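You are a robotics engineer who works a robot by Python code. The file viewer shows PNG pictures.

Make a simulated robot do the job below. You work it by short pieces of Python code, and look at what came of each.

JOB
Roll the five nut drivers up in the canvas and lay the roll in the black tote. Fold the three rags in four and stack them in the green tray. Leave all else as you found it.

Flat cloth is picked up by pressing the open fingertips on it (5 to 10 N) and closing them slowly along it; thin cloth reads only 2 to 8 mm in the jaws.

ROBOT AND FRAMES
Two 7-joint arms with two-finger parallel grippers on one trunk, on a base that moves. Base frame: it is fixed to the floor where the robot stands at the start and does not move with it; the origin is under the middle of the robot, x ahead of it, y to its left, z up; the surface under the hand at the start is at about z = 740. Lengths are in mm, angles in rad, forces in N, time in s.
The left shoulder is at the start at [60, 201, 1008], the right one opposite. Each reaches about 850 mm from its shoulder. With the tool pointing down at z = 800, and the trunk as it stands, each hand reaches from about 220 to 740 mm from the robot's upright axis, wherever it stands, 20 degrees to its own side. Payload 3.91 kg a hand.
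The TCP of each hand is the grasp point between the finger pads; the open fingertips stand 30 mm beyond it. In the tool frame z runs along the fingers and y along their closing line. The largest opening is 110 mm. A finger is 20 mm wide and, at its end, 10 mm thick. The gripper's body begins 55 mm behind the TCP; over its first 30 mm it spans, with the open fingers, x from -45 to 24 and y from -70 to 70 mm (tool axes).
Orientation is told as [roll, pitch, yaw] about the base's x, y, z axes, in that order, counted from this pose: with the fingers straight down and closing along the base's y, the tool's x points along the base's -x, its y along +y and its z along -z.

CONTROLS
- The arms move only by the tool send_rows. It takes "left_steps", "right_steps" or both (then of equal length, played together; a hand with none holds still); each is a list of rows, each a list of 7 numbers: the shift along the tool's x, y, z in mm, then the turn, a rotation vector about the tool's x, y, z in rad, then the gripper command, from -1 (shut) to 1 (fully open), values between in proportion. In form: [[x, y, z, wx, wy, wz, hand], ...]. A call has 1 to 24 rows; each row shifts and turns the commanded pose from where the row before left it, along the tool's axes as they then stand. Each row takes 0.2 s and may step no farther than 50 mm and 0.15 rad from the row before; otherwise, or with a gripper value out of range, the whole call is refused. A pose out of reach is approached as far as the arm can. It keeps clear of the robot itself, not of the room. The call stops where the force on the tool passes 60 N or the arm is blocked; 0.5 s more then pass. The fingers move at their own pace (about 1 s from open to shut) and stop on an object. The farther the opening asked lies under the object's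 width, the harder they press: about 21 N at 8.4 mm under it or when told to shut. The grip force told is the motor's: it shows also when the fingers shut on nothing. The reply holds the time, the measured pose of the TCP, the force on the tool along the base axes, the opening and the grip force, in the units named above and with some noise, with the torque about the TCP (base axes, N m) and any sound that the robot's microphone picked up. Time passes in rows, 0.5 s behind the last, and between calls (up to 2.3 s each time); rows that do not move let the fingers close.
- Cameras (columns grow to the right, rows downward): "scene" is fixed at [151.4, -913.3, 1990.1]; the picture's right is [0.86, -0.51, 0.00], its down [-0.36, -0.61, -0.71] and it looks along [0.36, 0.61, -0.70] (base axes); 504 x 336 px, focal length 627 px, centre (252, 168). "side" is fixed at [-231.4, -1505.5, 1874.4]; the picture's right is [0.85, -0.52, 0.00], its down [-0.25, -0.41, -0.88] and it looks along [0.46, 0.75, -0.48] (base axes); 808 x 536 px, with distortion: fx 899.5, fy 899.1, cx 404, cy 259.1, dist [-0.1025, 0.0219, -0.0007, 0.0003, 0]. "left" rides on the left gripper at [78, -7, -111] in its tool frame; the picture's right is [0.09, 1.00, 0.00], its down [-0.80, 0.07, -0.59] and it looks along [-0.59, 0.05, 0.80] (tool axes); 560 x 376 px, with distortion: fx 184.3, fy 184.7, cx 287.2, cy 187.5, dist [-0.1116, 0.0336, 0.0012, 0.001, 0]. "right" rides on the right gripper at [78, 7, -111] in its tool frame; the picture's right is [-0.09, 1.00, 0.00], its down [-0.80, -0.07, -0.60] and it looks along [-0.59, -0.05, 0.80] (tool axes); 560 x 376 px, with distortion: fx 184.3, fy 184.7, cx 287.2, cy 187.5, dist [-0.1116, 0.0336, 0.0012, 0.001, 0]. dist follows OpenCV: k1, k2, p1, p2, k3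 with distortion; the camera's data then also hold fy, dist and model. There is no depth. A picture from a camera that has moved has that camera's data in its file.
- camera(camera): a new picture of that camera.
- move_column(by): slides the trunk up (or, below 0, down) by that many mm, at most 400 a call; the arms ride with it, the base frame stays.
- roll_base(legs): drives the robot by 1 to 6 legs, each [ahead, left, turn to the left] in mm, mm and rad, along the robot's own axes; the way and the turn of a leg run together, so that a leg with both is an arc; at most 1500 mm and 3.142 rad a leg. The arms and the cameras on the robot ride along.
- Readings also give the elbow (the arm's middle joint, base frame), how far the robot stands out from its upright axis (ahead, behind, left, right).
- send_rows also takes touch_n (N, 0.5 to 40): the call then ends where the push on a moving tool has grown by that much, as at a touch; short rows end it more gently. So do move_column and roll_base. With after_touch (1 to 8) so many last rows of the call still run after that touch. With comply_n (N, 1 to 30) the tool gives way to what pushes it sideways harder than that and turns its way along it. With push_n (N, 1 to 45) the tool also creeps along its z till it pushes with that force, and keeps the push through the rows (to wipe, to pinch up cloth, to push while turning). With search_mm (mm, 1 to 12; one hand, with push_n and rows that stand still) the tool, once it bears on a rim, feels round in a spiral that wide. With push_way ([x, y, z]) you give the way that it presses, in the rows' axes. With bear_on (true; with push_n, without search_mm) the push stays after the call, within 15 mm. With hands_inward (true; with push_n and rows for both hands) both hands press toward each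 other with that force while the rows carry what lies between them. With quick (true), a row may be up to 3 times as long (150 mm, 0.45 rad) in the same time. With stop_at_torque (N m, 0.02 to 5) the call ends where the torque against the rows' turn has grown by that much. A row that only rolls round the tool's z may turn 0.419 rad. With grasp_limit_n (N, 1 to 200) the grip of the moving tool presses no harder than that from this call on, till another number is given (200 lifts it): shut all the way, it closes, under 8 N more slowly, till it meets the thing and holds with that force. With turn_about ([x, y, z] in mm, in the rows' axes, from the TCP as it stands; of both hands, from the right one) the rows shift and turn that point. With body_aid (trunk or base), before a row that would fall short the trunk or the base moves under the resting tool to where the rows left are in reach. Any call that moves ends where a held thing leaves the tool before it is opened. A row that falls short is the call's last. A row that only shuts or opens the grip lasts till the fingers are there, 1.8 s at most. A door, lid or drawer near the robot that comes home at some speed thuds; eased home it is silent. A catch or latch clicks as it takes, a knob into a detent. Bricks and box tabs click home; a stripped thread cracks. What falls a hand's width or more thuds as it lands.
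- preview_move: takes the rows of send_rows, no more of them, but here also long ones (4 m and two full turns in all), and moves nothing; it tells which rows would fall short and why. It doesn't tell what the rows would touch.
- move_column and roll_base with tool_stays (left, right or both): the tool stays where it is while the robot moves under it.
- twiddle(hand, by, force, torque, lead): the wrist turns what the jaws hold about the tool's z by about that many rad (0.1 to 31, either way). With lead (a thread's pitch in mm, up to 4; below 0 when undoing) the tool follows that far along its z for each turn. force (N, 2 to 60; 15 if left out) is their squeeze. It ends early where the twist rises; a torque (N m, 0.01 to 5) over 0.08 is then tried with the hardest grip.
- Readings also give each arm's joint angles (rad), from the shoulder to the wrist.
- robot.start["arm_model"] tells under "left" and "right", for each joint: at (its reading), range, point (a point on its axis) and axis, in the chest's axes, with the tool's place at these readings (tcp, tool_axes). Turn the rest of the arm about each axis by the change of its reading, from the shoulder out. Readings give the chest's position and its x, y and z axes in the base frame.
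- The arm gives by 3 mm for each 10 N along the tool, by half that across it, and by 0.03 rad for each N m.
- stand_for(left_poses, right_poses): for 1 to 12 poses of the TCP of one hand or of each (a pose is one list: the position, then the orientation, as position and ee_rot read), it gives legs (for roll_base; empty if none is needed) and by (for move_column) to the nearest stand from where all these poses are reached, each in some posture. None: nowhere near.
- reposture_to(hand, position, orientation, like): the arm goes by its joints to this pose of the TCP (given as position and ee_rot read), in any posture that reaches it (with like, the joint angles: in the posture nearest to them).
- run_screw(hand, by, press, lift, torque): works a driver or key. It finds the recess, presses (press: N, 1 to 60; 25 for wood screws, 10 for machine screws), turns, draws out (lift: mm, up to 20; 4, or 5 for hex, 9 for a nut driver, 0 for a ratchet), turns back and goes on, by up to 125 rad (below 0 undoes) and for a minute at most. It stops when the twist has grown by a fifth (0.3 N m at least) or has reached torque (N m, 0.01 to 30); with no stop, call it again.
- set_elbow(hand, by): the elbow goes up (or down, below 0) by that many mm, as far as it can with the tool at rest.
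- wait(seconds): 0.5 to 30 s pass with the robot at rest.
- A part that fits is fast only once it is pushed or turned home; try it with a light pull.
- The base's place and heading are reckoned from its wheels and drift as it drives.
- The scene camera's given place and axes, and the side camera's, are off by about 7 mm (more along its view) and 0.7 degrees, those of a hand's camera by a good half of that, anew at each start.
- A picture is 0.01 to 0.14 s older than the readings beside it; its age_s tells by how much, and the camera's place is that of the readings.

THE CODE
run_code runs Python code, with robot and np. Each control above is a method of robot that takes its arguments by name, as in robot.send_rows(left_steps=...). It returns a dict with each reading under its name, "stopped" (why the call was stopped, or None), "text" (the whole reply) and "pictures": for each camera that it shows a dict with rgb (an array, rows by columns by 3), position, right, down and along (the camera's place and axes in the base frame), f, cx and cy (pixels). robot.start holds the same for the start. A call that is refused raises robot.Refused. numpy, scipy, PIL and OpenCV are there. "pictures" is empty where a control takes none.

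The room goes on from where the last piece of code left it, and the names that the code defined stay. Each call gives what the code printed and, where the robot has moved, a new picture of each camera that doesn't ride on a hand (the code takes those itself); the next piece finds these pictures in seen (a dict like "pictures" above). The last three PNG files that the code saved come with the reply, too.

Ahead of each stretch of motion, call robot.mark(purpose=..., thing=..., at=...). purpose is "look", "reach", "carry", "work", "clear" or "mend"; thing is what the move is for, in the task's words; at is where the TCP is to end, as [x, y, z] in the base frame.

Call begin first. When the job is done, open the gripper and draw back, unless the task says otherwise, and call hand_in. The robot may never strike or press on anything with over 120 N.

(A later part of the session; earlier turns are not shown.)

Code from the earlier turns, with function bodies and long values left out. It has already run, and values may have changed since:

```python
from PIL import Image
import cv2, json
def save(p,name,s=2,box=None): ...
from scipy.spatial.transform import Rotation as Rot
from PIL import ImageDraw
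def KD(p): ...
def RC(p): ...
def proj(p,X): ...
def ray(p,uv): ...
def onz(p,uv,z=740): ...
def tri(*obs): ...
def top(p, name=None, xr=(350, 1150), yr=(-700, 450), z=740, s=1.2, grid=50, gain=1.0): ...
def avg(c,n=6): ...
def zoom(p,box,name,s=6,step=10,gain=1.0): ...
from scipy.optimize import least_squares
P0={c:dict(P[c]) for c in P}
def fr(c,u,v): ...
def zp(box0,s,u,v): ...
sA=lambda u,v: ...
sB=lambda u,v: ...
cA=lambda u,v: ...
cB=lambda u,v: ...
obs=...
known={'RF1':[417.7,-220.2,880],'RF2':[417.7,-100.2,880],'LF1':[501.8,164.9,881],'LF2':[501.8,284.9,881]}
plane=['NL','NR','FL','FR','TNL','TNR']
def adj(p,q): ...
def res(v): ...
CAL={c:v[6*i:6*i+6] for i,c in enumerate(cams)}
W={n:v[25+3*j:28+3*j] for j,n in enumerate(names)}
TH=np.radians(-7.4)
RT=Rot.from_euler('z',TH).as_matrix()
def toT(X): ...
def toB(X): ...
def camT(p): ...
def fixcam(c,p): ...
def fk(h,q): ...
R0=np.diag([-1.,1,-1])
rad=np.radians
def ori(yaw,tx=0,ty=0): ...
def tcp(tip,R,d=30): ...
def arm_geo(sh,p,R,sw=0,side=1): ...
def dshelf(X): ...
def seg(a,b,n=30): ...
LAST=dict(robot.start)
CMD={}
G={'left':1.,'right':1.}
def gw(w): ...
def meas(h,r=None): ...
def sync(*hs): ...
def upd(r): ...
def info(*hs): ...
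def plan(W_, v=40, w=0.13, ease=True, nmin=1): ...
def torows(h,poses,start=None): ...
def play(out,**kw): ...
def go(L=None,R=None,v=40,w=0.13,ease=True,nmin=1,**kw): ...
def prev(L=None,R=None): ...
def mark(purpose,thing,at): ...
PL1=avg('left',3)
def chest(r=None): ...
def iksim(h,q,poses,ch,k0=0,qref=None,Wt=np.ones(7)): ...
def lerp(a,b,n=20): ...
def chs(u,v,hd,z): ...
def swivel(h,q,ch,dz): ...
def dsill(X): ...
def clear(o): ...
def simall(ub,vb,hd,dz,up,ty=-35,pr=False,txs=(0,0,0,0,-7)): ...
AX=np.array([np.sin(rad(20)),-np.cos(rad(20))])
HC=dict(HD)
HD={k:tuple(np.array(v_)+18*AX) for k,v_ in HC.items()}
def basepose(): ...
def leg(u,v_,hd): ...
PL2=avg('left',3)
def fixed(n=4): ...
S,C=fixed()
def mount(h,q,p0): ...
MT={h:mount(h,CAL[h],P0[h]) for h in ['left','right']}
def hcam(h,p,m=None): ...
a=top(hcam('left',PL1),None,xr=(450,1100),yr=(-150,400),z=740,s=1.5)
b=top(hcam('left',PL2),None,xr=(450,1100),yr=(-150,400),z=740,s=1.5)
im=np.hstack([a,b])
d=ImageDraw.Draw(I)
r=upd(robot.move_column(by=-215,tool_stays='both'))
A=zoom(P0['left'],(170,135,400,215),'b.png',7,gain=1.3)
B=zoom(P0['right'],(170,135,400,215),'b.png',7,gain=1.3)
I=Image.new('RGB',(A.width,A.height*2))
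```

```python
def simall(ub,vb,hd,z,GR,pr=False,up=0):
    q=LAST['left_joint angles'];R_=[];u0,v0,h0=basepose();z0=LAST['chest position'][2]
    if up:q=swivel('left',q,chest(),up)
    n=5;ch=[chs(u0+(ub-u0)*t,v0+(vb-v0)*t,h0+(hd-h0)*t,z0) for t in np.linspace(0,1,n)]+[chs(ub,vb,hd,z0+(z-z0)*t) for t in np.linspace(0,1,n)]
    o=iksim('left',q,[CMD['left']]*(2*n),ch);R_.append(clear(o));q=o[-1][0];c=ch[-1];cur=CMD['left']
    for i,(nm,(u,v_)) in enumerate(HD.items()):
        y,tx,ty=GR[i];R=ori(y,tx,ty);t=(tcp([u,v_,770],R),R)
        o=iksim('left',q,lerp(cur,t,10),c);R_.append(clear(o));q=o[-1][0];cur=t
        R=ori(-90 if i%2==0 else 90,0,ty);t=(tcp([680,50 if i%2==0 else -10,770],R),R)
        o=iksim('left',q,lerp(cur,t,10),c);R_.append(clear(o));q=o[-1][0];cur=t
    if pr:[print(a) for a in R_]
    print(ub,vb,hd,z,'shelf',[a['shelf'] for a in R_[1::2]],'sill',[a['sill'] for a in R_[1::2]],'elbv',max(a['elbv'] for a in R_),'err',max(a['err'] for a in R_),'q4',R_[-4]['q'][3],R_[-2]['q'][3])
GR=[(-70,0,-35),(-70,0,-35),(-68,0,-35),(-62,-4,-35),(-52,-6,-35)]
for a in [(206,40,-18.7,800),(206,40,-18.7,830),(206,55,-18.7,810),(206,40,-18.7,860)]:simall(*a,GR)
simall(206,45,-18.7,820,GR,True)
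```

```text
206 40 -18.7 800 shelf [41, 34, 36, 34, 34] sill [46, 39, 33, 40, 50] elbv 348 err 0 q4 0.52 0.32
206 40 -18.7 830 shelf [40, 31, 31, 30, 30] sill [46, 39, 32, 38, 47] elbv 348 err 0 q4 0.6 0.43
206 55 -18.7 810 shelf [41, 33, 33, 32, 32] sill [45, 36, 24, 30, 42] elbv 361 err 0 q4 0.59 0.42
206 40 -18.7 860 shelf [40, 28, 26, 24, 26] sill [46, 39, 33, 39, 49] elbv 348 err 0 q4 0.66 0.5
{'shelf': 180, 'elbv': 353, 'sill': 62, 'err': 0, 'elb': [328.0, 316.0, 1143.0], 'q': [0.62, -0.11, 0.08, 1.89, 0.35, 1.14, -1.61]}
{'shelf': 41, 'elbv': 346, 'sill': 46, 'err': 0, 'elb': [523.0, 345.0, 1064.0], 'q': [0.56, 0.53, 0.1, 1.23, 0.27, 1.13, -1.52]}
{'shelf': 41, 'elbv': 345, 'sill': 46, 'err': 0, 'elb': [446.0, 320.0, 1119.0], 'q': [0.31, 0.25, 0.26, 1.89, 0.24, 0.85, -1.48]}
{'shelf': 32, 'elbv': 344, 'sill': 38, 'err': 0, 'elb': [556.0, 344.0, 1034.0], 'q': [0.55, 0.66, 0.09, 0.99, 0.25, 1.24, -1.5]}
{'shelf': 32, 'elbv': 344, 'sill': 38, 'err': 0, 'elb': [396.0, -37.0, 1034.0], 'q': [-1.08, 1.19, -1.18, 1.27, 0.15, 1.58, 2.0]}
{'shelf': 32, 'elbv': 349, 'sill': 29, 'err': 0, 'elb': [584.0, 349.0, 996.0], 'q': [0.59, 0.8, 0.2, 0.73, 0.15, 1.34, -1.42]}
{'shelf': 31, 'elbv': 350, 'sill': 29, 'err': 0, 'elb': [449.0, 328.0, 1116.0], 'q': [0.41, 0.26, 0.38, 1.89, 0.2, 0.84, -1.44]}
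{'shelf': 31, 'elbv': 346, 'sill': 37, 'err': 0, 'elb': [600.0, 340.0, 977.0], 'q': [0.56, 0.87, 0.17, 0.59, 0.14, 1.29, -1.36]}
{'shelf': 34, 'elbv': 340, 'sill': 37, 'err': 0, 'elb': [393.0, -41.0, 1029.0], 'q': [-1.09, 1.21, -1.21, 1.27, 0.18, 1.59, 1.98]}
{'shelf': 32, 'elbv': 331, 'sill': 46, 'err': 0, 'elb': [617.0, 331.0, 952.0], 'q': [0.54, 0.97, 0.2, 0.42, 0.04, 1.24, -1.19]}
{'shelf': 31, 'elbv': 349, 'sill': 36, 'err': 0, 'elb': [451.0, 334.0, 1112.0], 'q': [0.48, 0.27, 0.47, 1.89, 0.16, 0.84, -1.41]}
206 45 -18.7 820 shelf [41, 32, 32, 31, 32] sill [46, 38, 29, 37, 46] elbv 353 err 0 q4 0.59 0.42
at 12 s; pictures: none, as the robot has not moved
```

```python
mark('reach','nut drivers',CMD['left'][0])
r=upd(robot.roll_base(legs=[leg(206,43,basepose()[2])],tool_stays='both'));print(r['stopped'],basepose())
r=upd(robot.move_column(by=-175,tool_stays='both'));info();print(LAST['chest position']);sync()
```

```text
None (np.float64(207.9790920085213), np.float64(42.33942946369302), np.float64(-18.669579678452457))
left tcp [655.5 241.3 862.1] tip [661.4 225.2 837.5] err [-0.8  0.3  0.3] 0.1 F [0.4 0.2 1.4] w 36.1 gf 0.0 elb [ 326.  315. 1144.] q [ 0.64 -0.11  0.09  1.89  0.35  1.14 -1.62]
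right tcp [ 399.9 -330.2  886.5] tip [ 399.8 -330.3  856.5] err [-0.9  0.1  0.6] 0.2 F [ 0.1  0.  -0.2] w 110.0 gf 0.1 elb [  98. -259. 1131.] q [-0.08 -0.19 -0.04  1.91 -0.36  1.44 -0.24]
t 16.9 stopped None {}
[208.7, 17.0, 820.9]
at 17 s; pictures: scene, side
```

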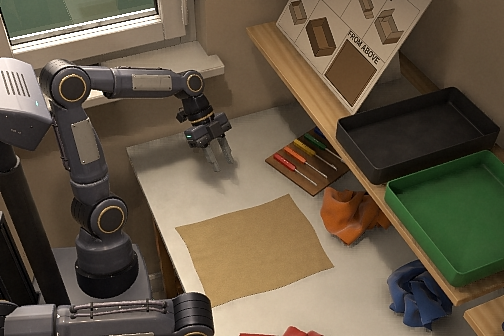

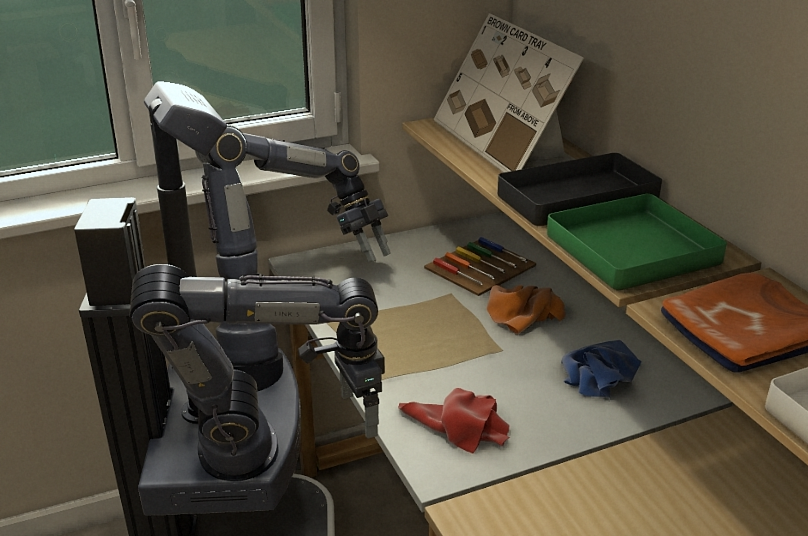

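```python
hA=lambda u,v:zp((120,60),4,u,v);hB=lambda u,v:zp((170,135),7,u,v)
for n,uv in dict(NL=(52,71),FL=(937,369),NR=(191,421),FR=(680,521),B1=(1272,162),ortip=(1106,461),yetip=(1186,466)).items():obs[n]['L1']=hA(*uv)
obs['redsh']=dict(side=sA(1011,357),scene=cB(1170,237),L1=hA(1131,376))
obs['orsh']=dict(side=sA(1071,330),scene=cB(1230,195),L1=hA(1224,389))
obs['yesh']=dict(side=sA(1126,299),scene=cB(1288,148),L1=hA(1320,398))
obs['grsh']=dict(side=sA(1182,275),scene=cB(1351,110),L1=hA(1403,407))
obs['blsh']=dict(side=sA(1238,252),L1=hA(1487,418))
names=list(obs);P0['L1']=PL1
FO={'left':[((10,-55,30),hB(364,107)),((10,55,30),hB(1263,180)),((-10,-55,30),hB(382,238)),((-10,55,30),hB(1220,305)),((10,-18,30),hA(581,372)),((10,18,30),hA(756,388))],
    'right':[((10,-55,30),hB(381,193)),((10,55,30),hB(1311,124)),((-10,55,30),hB(1295,255))]}
def adjm(p,m):
    R=RC(p);return adj(p,np.r_[R.T@m[:3],R.T@m[3:]])
X0=[W[n] if n in W else tri(*[(P0[c],uv) for c,uv in obs[n].items()])[0] for n in names]
def camsv(v):
    cs={'side':adj(P0['side'],v[:6]),'scene':adj(P0['scene'],v[6:12]),'left':adjm(P0['left'],v[12:18]),'right':adjm(P0['right'],v[18:24]),'L1':adjm(PL1,v[12:18])};return cs
def res(v,pr=False):
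    out=[];cs=camsv(v)
    for i in range(4):
        q=v[6*i:6*i+6];k=1 if i<2 else .5;out+=list(q[:3]/(6*k))+list(q[3:]/(0.009*k))
    zt=v[24];out.append((zt-740)/3);sx,sz=v[-2:];out+=[sx/1.,sz/.7]
    for h in FO:
        p,R=meas(h,robot.start);p=toB(p);R=RT@R
        for X,uv in FO[h]:
            e=proj(cs[h],p+R@(np.array(X)-[sx*np.sign(X[0]),0,sz]))[0]-uv;out+=list(e/.7)
            if pr:print(h,X,e.round(1))
    for j,n in enumerate(names):
        X=v[25+3*j:28+3*j]
        for c,uv in obs[n].items(): out+=list((proj(cs[c],X)[0]-uv)/(1.2 if n[:2] in('to','tr') or 'tip' in n else .6))
        if n in known: out+=list((X-known[n])/1.5)
        if n in plane: out.append((X[2]-zt-(0 if n[0]=='T' else 1.5))/1)
    return np.array(out)
sol=least_squares(res,np.r_[np.zeros(24),740,np.ravel(X0),0,0],x_scale='jac');v=sol.x;print(sol.cost,v[24],v[-2:]);res(v,True)
CAL['side']=v[:6];CAL['scene']=v[6:12];MT={'left':v[12:18],'right':v[18:24]};print(v[:24].reshape(4,6).round(4))
W={n:v[25+3*j:28+3*j] for j,n in enumerate(names)};cs=camsv(v)
for n in names:print(n,toT(W[n]).round(1),{c:(proj(cs[c],W[n])[0]-uv).round(1).tolist() for c,uv in obs[n].items()})
PL3=avg('left',3);zoom(PL3,(120,60,560,220),'a.png',4,gain=1.3)
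```

```text
21.550323648226517 738.4888663093827 [0.61036955 0.81889608]
left (10, -55, 30) [ 0.3 -0. ]
left (10, 55, 30) [-0.3 -0.2]
left (-10, -55, 30) [0.1 0.3]
left (-10, 55, 30) [ 0.2 -0.2]
left (10, -18, 30) [0.7 0.3]
left (10, 18, 30) [-0.7 -0.3]
right (10, -55, 30) [0.7 0.5]
right (10, 55, 30) [-0.4 -0.5]
right (-10, 55, 30) [-0.7  0.4]
[[ 7.8747e+00  8.3850e-01  7.9620e-01 -3.0000e-03  6.5000e-03  7.3000e-03]
 [ 3.7654e+00  8.3715e+00 -3.4540e-01 -2.3000e-03  4.0000e-04 -7.5000e-03]
 [ 1.8648e+00 -8.9310e-01 -7.5150e-01 -3.0000e-03 -4.0000e-04 -2.8000e-03]
 [-3.3028e+00 -3.0044e+00  3.6783e+00  4.2000e-03 -1.0000e-04  9.0000e-04]]
NL [499.2 156.4 739.8] {'side': [0.4, -0.0], 'left': [-0.7, 0.1], 'right': [0.5, -0.1], 'L1': [0.1, -0.4]}
NR [ 496.5 -107.3  739.9] {'side': [-0.6, -0.2], 'scene': [0.3, -0.0], 'right': [-0.1, -0.2], 'L1': [0.5, 0.2]}
FL [822.2 146.7 740.9] {'side': [-0.0, 0.4], 'scene': [0.3, -0.0], 'L1': [0.0, -0.4]}
FR [ 819.3 -116.4  739.8] {'side': [-0.1, 0.3], 'scene': [0.0, -0.3], 'left': [-0.1, 0.4], 'L1': [-0.1, -0.2]}
TNL [463.9 501.9 738.4] {'side': [-0.3, -0.2], 'scene': [-0.3, 0.5], 'left': [-0.0, 0.4]}
TNR [ 464.1 -466.   737.9] {'side': [0.3, -0.4], 'right': [-0.1, -0.3]}
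B1 [814.  288.  746.3] {'side': [0.2, -0.0], 'scene': [0.2, -0.8], 'L1': [-0.3, -0.2]}
B2 [876.1 109.  747.3] {'side': [0.2, -0.0], 'scene': [-0.2, 0.0]}
redtip [897.6 133.4 755.8] {'side': [0.0, -0.0], 'scene': [-0.0, 0.0]}
ortip [934.7 144.4 758.3] {'side': [-0.1, -0.3], 'scene': [0.2, 0.2], 'L1': [-0.1, -0.1]}
yetip [974.3 161.5 757.9] {'side': [0.2, -0.2], 'scene': [-0.1, -0.1], 'L1': [-0.1, -0.2]}
SFR [ 839.9 -458.8 1059.2] {'side': [0.1, -0.0], 'scene': [-0.1, 0.0]}
SFRb [ 839.8 -461.2 1045. ] {'side': [0.2, -0.0], 'scene': [-0.2, 0.0]}
S2 [ 838.9 -481.2 1060.8] {'side': [-0.4, 0.1], 'scene': [0.4, -0.1]}
SFL [ 836.6  475.5 1065.3] {'side': [-0.2, -0.0], 'scene': [0.2, 0.0]}
sq [ 922.2  191.3 1078. ] {'side': [0.1, -0.0], 'scene': [-0.1, 0.0]}
toteFR [ 848.3 -166.8 1111.4] {'side': [-0.0, 0.0], 'scene': [0.0, -0.0]}
toteFL [ 850.6   -4.6 1110. ] {'side': [-0.1, 0.0], 'scene': [0.1, -0.0]}
toteBL [1146.8   -7.5 1112.2] {'side': [-0.1, 0.0], 'scene': [0.1, -0.0]}
toteBR [1145.8 -169.7 1114.2] {'side': [-0.1, 0.0], 'scene': [0.1, -0.0]}
trayFR [ 848.2 -438.4 1108. ] {'side': [0.8, -0.2], 'scene': [-0.8, 0.1]}
trayFL [ 851.9 -202.7 1104.6] {'side': [0.2, -0.0], 'scene': [-0.2, 0.0]}
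trayBL [1086.7 -206.1 1108. ] {'side': [-0.3, 0.1], 'scene': [0.2, -0.1]}
RF1 [ 442.  -165.3  879.5] {'side': [0.3, 0.1], 'scene': [-0.2, -0.4]}
RF2 [426.7 -45.5 879.9] {'side': [0.1, -0.0]}
LF1 [476.8 227.8 880.8] {'side': [-0.2, 0.0], 'scene': [0.1, -0.1]}
LF2 [460.8 347.1 880.9] {'side': [0.0, -0.1]}
redsh [866.5 205.8 760.3] {'side': [0.2, 0.3], 'scene': [-0.5, 0.2], 'L1': [0.2, 0.3]}
orsh [906.1 219.3 760.3] {'side': [-0.1, 0.0], 'scene': [0.1, 0.2], 'L1': [0.1, 0.1]}
yesh [945.5 235.9 760.6] {'side': [-0.3, 0.1], 'scene': [0.2, 0.3], 'L1': [0.2, 0.2]}
grsh [985.4 248.6 759.3] {'side': [-0.1, 0.1], 'scene': [0.0, 0.4], 'L1': [0.2, 0.2]}
blsh [1025.8  261.2  758.5] {'side': [0.1, -0.2], 'L1': [-0.1, -0.1]}
at 17 s; pictures: a.png
```

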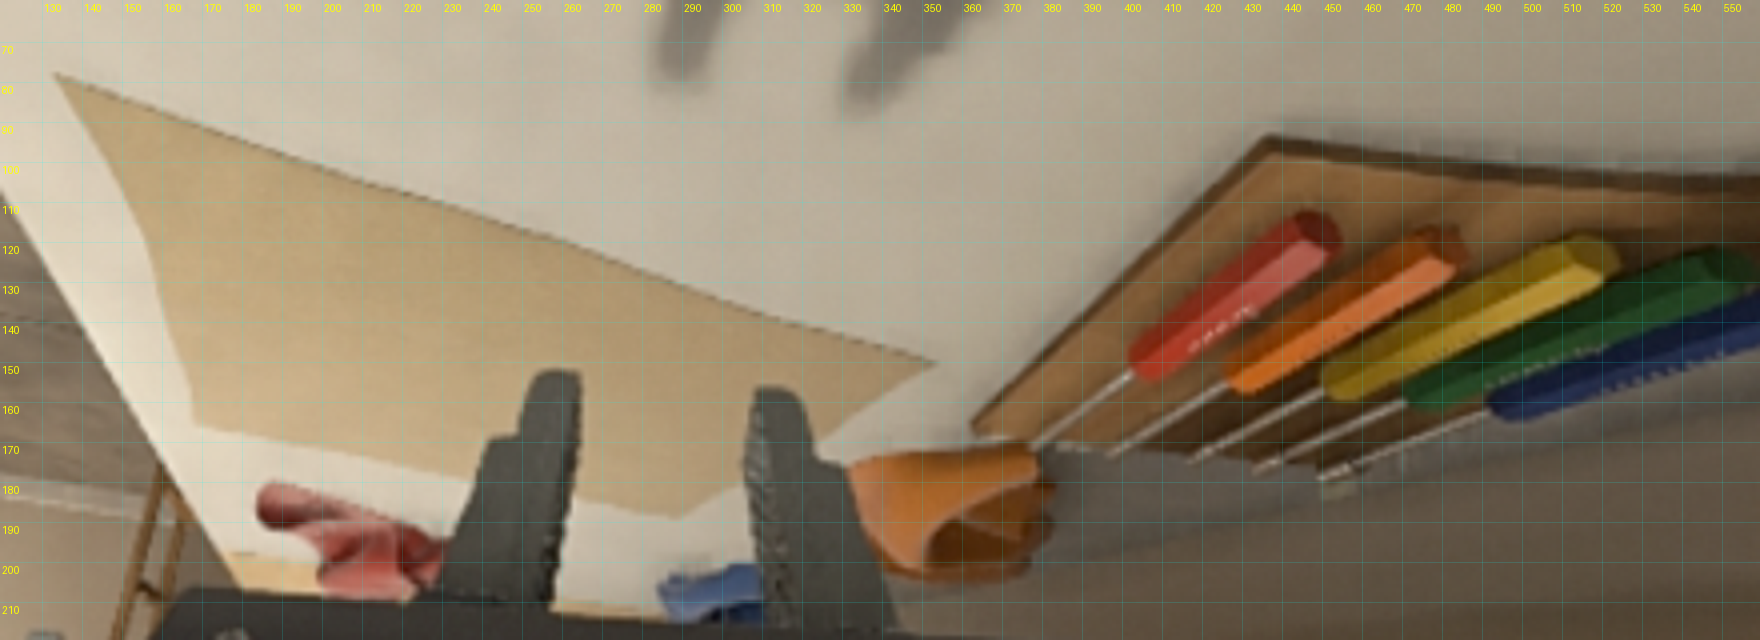

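```python
DR=np.zeros(3)
def RD(): return Rot.from_euler('z',DR[2]).as_matrix()
def tT(X): return toT(X)@RD().T+[DR[0],DR[1],0]
def meas(h,r=None):
    r=r or LAST
    return tT(r[h+'_position']),RD()@RT.T@Rot.from_euler('xyz',r[h+'_ee_rot']).as_matrix()@R0
def chest(r=None):
    r=r or LAST
    return tT(r['chest position']),RD()@RT.T@np.array(r['chest axes']).T
def basepose():
    x,y,h=LAST['robot x, y, heading'];p=tT([x,y,0]);return p[0],p[1],np.degrees(h-TH+DR[2])
def hcam(h,p):
    p=adjm(p,MT[h]);p['position']=tT(p['position'])
    for k in ['right','down','along']:p[k]=RD()@toT(p[k])
    return p
def hand(h,n=3): return hcam(h,avg(h,n))
def mark(purpose,thing,at): robot.mark(purpose=purpose,thing=thing,at=[float(x) for x in toB((np.array(at,float)-[DR[0],DR[1],0])@RD())])
ns=['NL','FL','NR','FR','B1','redsh','orsh','yesh','grsh']
p1=np.float32([obs[n]['L1'] for n in ns]).reshape(-1,1,2)
g=lambda p:cv2.cvtColor(p['rgb'],cv2.COLOR_RGB2GRAY)
p3,st,er=cv2.calcOpticalFlowPyrLK(g(PL1),g(PL3),p1,None,winSize=(11,11),maxLevel=1)
print((p3-p1).reshape(-1,2).round(1).tolist())
XW=toT([W[n] for n in ns]);base_res=proj(hcam('left',PL1),XW)-p1[:,0]
def rs(d):
    DR[:]=d*[1,1,.001];return ((proj(hcam('left',PL3),XW)-p3[:,0])-base_res).ravel()
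s=least_squares(rs,np.zeros(3),loss='soft_l1',f_scale=.4,diff_step=None);print(s.x,rs(s.x).round(1));sync()
S,C=fixed()
SH={k:toT(W[n]) for k,n in zip(HC,['redsh','orsh','yesh','grsh','blsh'])}
AX3=np.r_[AX,0]
R=ori(-70,0,-35);tp=SH['red']-26*AX3;tp[2]=782
Lw=[(tcp(tp+[-90,0,15],R),R,40),(tcp(tp,R),R,40)]
o=iksim('left',LAST['left_joint angles'],[(a,b) for a,b,_ in plan({'left':Lw})['left']],chest());print(clear(o))
mark('reach','red nut driver',tcp(tp-[0,0,27],R));go(Lw);info('left')
HL=hand('left');zoom(HL,(140,20,500,230),'a.png',4,gain=1.3)
top(HL,'b.png',xr=(790,1090),yr=(100,400),z=759,s=4,gain=1.3,grid=10)
```

```text
[[-0.30000001192092896, 0.10000000149011612], [0.800000011920929, -0.6000000238418579], [0.5, 0.30000001192092896], [0.6000000238418579, -0.30000001192092896], [0.0, -1.7000000476837158], [0.5, -1.2999999523162842], [0.20000000298023224, -1.100000023841858], [0.699999988079071, -1.5], [0.800000011920929, -1.600000023841858]]
[ 1.97361563  1.79470253 -6.87835738] [ 0.3  0.  -0.6 -0.3 -0.  -0.1 -0.2  0.   0.1 -0.2 -0.2  0.1  0.2 -0.2
 -0.1  0.  -0.   0.1]
{'shelf': 31, 'elbv': 345, 'sill': 46, 'err': 0, 'elb': [515.0, 344.0, 1071.0], 'q': [0.56, 0.5, 0.11, 1.25, 0.26, 1.14, -1.51]}
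left tcp [852.3 245.6 805.8] tip [858.  229.5 781.2] err [ 0.6 -0.8 -0.8] 0.3 F [ 0.4 -0.   1.5] w 38.9 gf 0.1 elb [ 511.  344. 1073.] q [ 0.55  0.49  0.1   1.26  0.27  1.14 -1.52]
t 18.7 stopped None {}
at 19 s; pictures: scene, side, a.png, b.png
```

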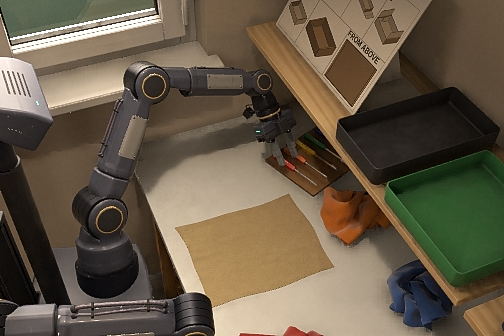

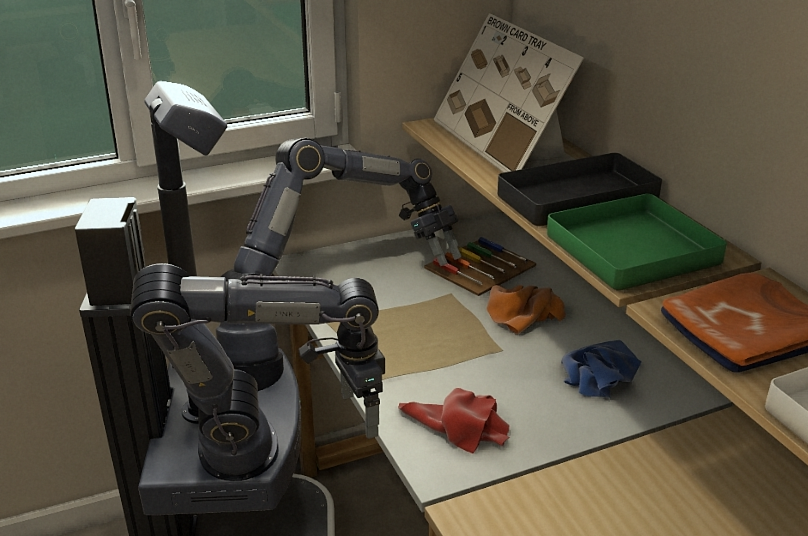

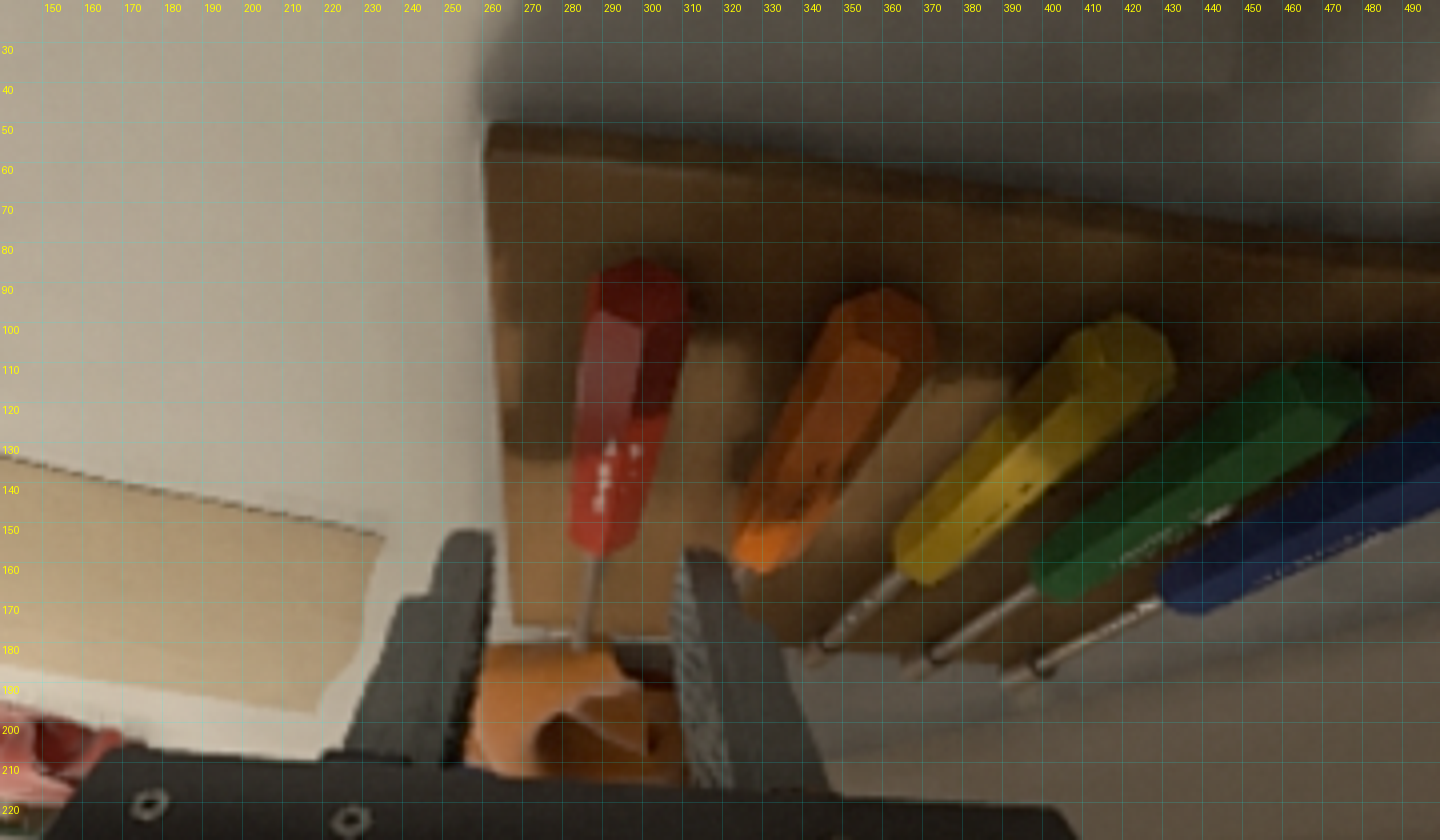

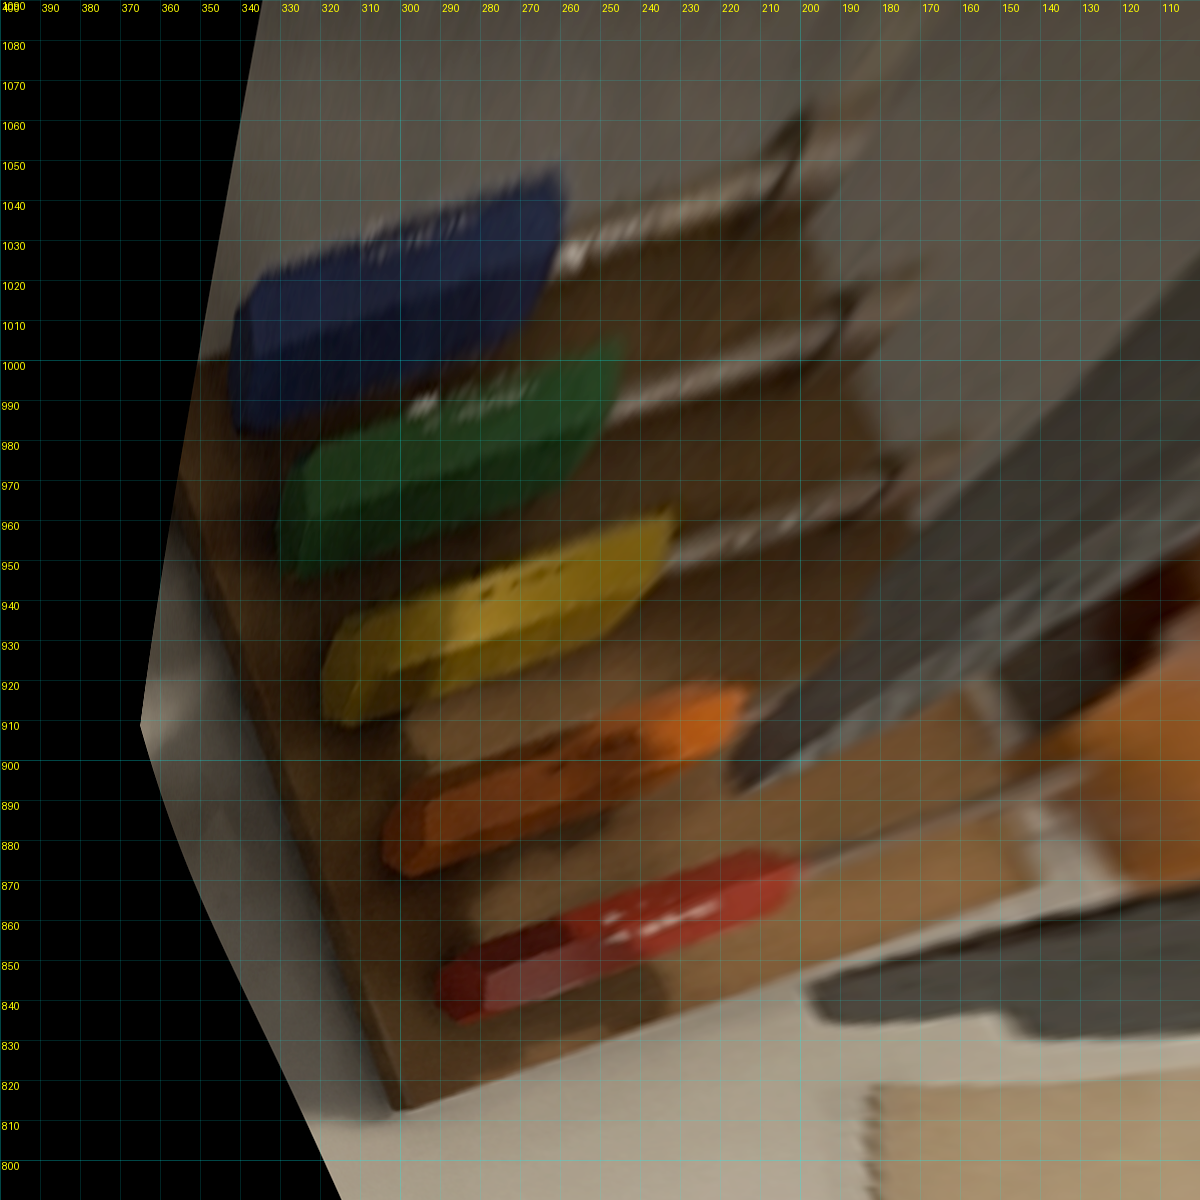

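```python
H3=hcam('left',PL3);hC=lambda u,v:zp((140,20),4,u,v)
for n,a,b in [('Btop',(486,147),(1272,155)),('Bbot',(490,121),(1268,135)),('redend',(641,294),(1318,235)),('orend',(892,326),(1443,250)),('yeend',(1137,352),(1591,258)),('grend',(1332,390),(1724,268)),('yesh',(900,577),(1323,392)),('grsh',(1036,589),(1407,401)),('blsh',(1160,602),(1489,412))]:
    print(n,tri((HL,hC(*a)),(H3,hA(*b))))
print(onz(HL,[hC(596,558),hC(579,645),hC(595,283),hC(689,300)],757).round(1))
```

```text
Btop (array([814.1, 288.4, 746.3]), [0.7, 0.7])
Bbot (array([813.9, 288.7, 739.9]), [0.3, 0.3])
redend (array([843.3, 283.1, 757.6]), [0.6, 0.6])
orend (array([883.8, 296.8, 756.7]), [0.3, 0.3])
yeend (array([925.1, 313.6, 756.3]), [0.4, 0.4])
grend (array([969.4, 324.7, 753.4]), [0.1, 0.1])
yesh (array([947.1, 235.2, 760.4]), [0.8, 0.8])
grsh (array([985.9, 248.4, 759.6]), [0.7, 0.7])
blsh (array([1026.1,  260.5,  758.9]), [0.2, 0.2])
[[874.8 195.2 757. ]
 [897.4 129.6 757. ]
 [835.6 282.1 757. ]
 [850.7 285.9 757. ]]
at 19 s; pictures: none, as the robot has not moved
```

```python
top(C,'b.png',xr=(450,880),yr=(-180,220),z=740,s=2.5,grid=20)
def grip(L=None,R=None,**kw):
    a={}
    for h,w_ in (('left',L),('right',R)):
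        if w_ is not None:G[h]=gw(w_);a[h+'_steps']=[[0,0,0,0,0,0,G[h]]]
    return upd(robot.send_rows(**a,**kw))
def tipw(tp,R,w=None): return (tcp(tp,R),R,w)
R=ori(-70.3,0,-35)
mark('reach','red nut driver',tcp([862.2,230,754.3],R))
go([tipw([862,230,770],R,36),tipw([862.2,230,754.3],R,36)],v=12);info('left')
grip(L=0);info('left')
mark('carry','red nut driver',tcp([697,52,748],ori(-90,0,-35)))
go([tipw([860,229,768],R),tipw([835,222,782],R)],v=18);info('left')
HL=hand('left');zoom(HL,(140,20,500,230),'a.png',4,gain=1.3)
```

```text
left tcp [856.6 245.6 779.2] tip [862.4 229.4 754.6] err [ 0.2 -0.6  0.3] 0.2 F [-0.5 -0.1  4. ] w 35.6 gf 0.1 elb [ 522.  346. 1063.] q [ 0.57  0.53  0.1   1.27  0.28  1.09 -1.55]
t 19.8 stopped None {}
left tcp [856.9 246.3 779.2] tip [862.8 230.1 754.7] err [0.5 0.1 0.3] 0.1 F [0.5 0.5 6.8] w 18.5 gf 21.2 elb [ 522.  347. 1063.] q [ 0.57  0.53  0.1   1.27  0.28  1.09 -1.56]
t 20.5 stopped None {}
left tcp [830.2 237.4 805.7] tip [836.  221.2 781.1] err [ 1.  -0.8 -0.9] 0.2 F [0.9 0.  0.3] w 18.5 gf 21.2 elb [ 494.  343. 1085.] q [ 0.56  0.43  0.1   1.37  0.28  1.09 -1.52]
t 21.8 stopped None {}
at 22 s; pictures: scene, side, b.png, a.png
```

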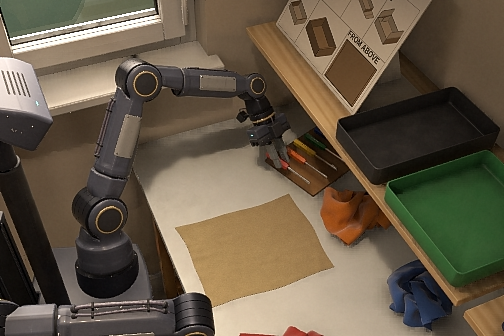

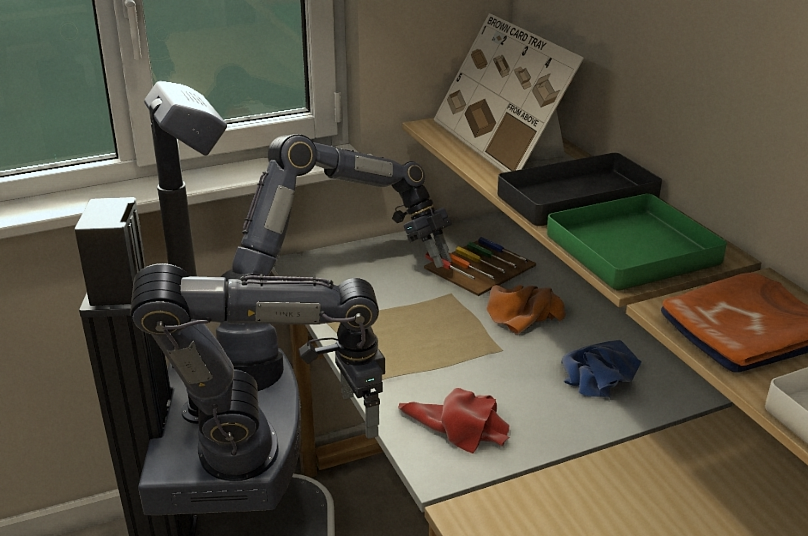

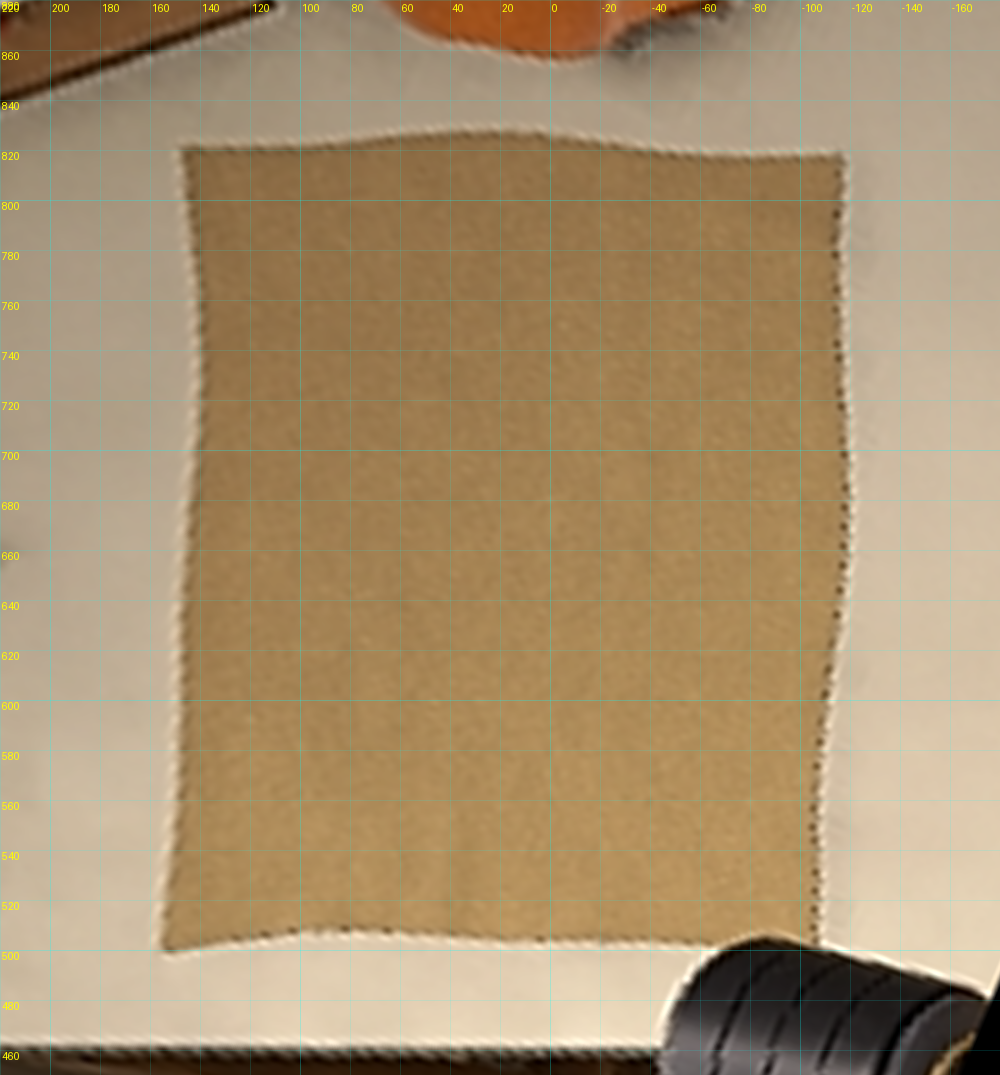

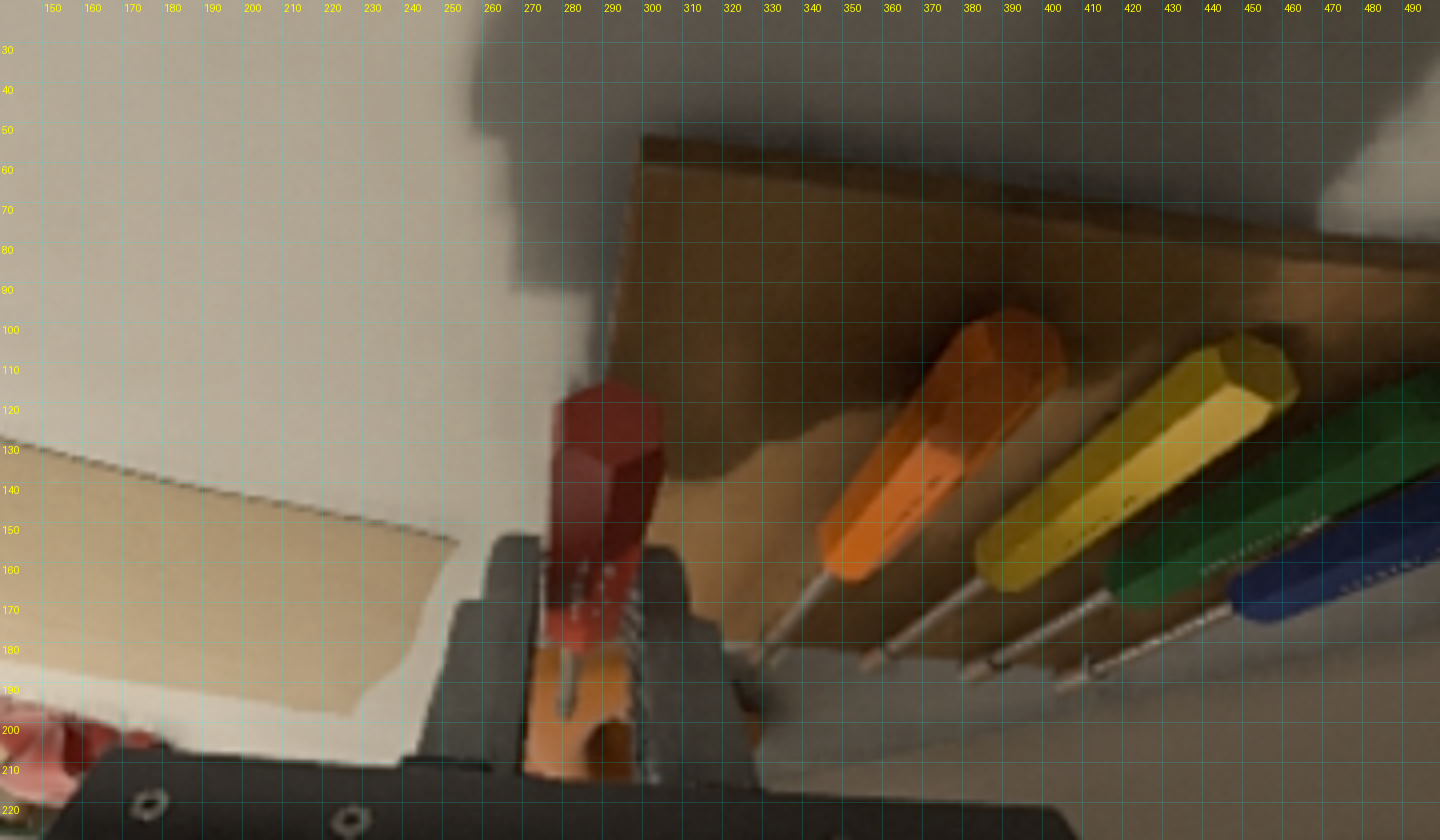

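```python
def chk(Lw=None,Rw=None,**kw):
    pl=plan({h:a for h,a in (('left',Lw),('right',Rw)) if a},**kw)
    for h in pl:
        o=iksim(h,LAST[h+'_joint angles'],[(a,b) for a,b,_ in pl[h]],chest());print(h,len(o),clear(o))
RLp=ori(-90,0,-35)
Lw=[tipw([760,160,790],ori(-78,0,-35)),tipw([701,54,772],RLp),tipw([700,50,749.5],RLp)]
mark('carry','red nut driver',Lw[-1][0]);go(Lw,v=[40,40,12]);info('left')
grip(L=27)
R=ori(-70.5,0,-35)
Lw=[tipw([700,54,772],RLp,28),tipw([800,195,785],ori(-75,0,-35),38),tipw([902.4,243,781],R,38)]
chk(Lw)
mark('reach','orange nut driver',tcp([902.4,243,756],R));go(Lw,v=[18,45,40]);info('left')
HL=hand('left');top(HL,'b.png',xr=(840,1090),yr=(130,380),z=759,s=4,gain=1.4,grid=10)
S,C=fixed();top(C,'a.png',xr=(550,880),yr=(-180,220),z=750,s=2.5,grid=20)
```

```text
left tcp [699.9  66.1 773.2] tip [699.9  48.9 748.6] err [-0.1 -1.1 -0.9] 0.2 F [0.2 0.2 1. ] w 18.5 gf 21.5 elb [ 469.  318. 1110.] q [ 0.33  0.33  0.26  1.85  0.23  0.82 -1.51]
t 24.0 stopped None {}
left 9 {'shelf': 22, 'elbv': 342, 'sill': 42, 'err': 0, 'elb': [554.0, 341.0, 1039.0], 'q': [0.55, 0.64, 0.09, 0.99, 0.25, 1.26, -1.49]}
left tcp [896.8 259.3 803.4] tip [902.4 242.9 778.9] err [ 0.1  0.  -2.2] 0.3 F [0.6 0.4 1.3] w 36.3 gf 0.1 elb [ 549.  344. 1040.] q [ 0.56  0.64  0.1   1.    0.25  1.25 -1.5 ]
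t 27.5 stopped None {}
at 27 s; pictures: scene, side, b.png, a.png
```

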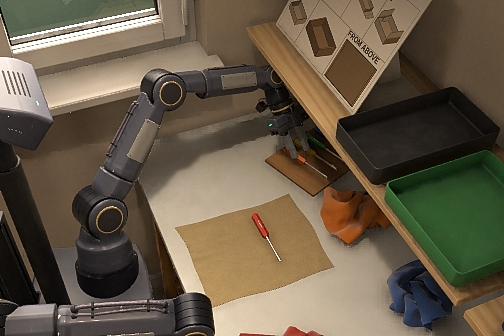

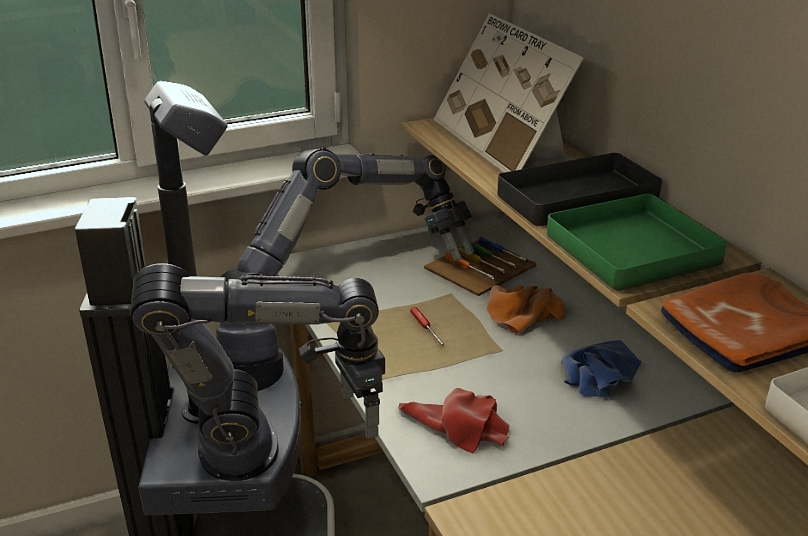

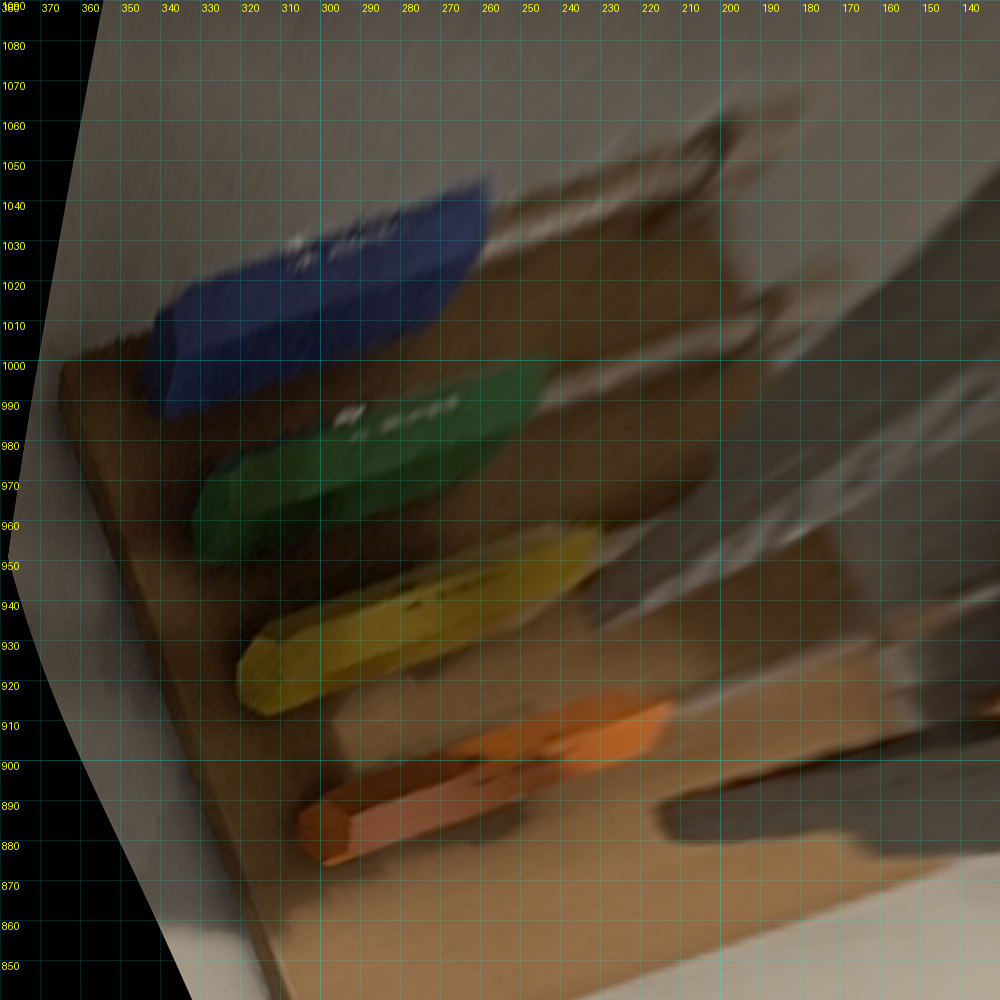

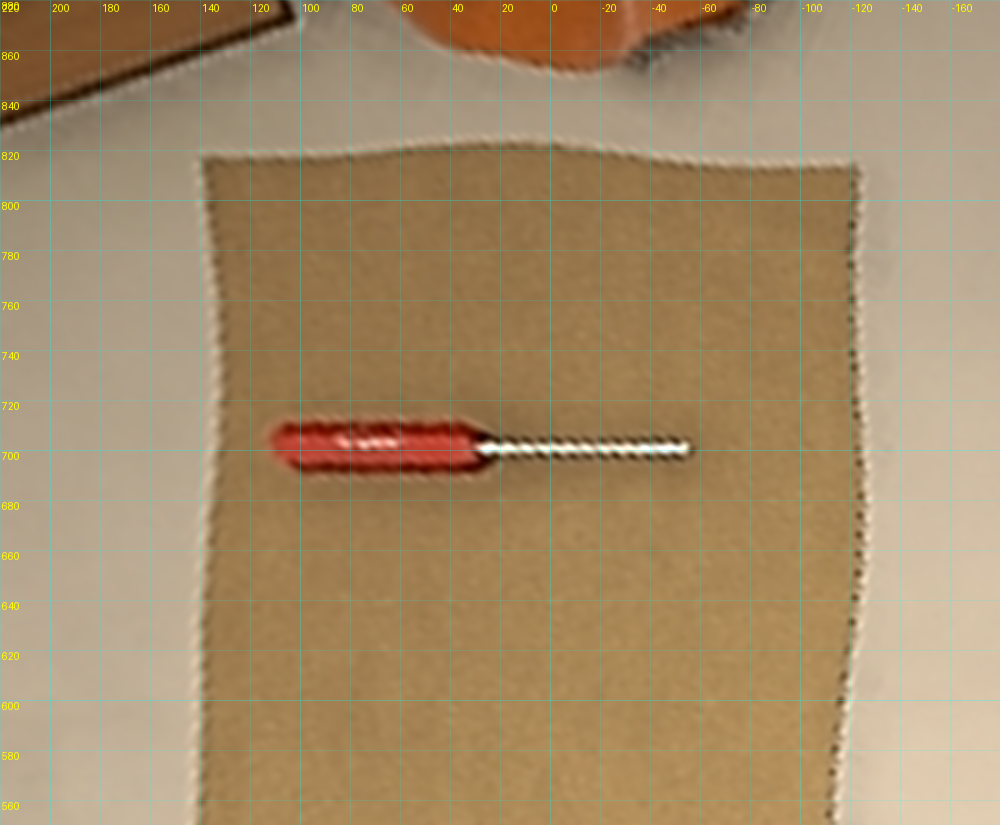

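```python
def pick(name,u,v_,R,z=756.2,w=36):
    sync('left');mark('reach',name+' nut driver',tcp([u,v_,z],R))
    go([tipw([u,v_,z+14],R,w),tipw([u,v_,z],R,w)],v=12);info('left');grip(L=0);info('left');sync('left')
pick('orange',902.5,243,ori(-70.5,0,-35))
R=CMD['left'][1]
Lw=[tipw([899,242,768],R),tipw([860,228,778],R),tipw([745,150,788],ori(-80,0,-35)),tipw([666,53,772],RLp),tipw([666,50,750.5],RLp)]
chk(Lw)
mark('carry','orange nut driver',Lw[-1][0]);go(Lw,v=[14,30,45,40,12]);info('left')
assert LAST['left_width']>10
grip(L=26);sync('left')
R=ori(-70.5,0,-35)
Lw=[tipw([666,54,773],RLp,27),tipw([800,195,783],ori(-75,0,-35),38),tipw([942,259,778],R,38)]
chk(Lw)
mark('reach','yellow nut driver',tcp([942,259,756],R));go(Lw,v=[18,45,40]);info('left')
HL=hand('left');top(HL,'b.png',xr=(840,1090),yr=(130,380),z=759,s=4,gain=1.4,grid=10)
S,C=fixed();top(C,'a.png',xr=(550,880),yr=(-180,220),z=750,s=2.5,grid=20)
```

```text
left tcp [898.1 258.5 781.4] tip [903.8 242.3 756.8] err [ 1.3 -0.7  0.6] 0.1 F [-0.1 -0.2  1. ] w 36.3 gf 0.0 elb [ 553.  345. 1034.] q [ 0.57  0.66  0.1   1.03  0.26  1.2  -1.52]
t 29.0 stopped None {}
left tcp [897.7 258.1 781.3] tip [903.5 241.8 756.7] err [ 0.9 -1.2  0.5] 0.2 F [ 0.  -0.3  1.3] w 18.5 gf 21.4 elb [ 553.  345. 1034.] q [ 0.56  0.66  0.1   1.03  0.26  1.2  -1.52]
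t 29.9 stopped None {}
left 10 {'shelf': 32, 'elbv': 343, 'sill': 42, 'err': 0, 'elb': [448.0, 321.0, 1119.0], 'q': [0.34, 0.25, 0.28, 1.97, 0.25, 0.78, -1.52]}
left tcp [666.   66.6 774.4] tip [666.1  49.5 749.8] err [ 0.  -0.6 -0.7] 0.3 F [0.  0.5 0.9] w 18.5 gf 20.5 elb [ 442.  322. 1120.] q [ 0.35  0.24  0.28  1.97  0.25  0.77 -1.52]
t 32.6 stopped None {}
left 11 {'shelf': 22, 'elbv': 343, 'sill': 37, 'err': 0, 'elb': [590.0, 336.0, 997.0], 'q': [0.55, 0.81, 0.09, 0.68, 0.24, 1.4, -1.47]}
left tcp [937.1 274.6 802.4] tip [942.7 258.4 777.8] err [ 0.8 -0.6 -0.2] 0.3 F [0.1 0.  0.7] w 38.5 gf 0.1 elb [585. 338. 998.] q [ 0.55  0.8   0.09  0.69  0.23  1.4  -1.47]
t 36.5 stopped None {}
at 37 s; pictures: scene, side, b.png, a.png
```

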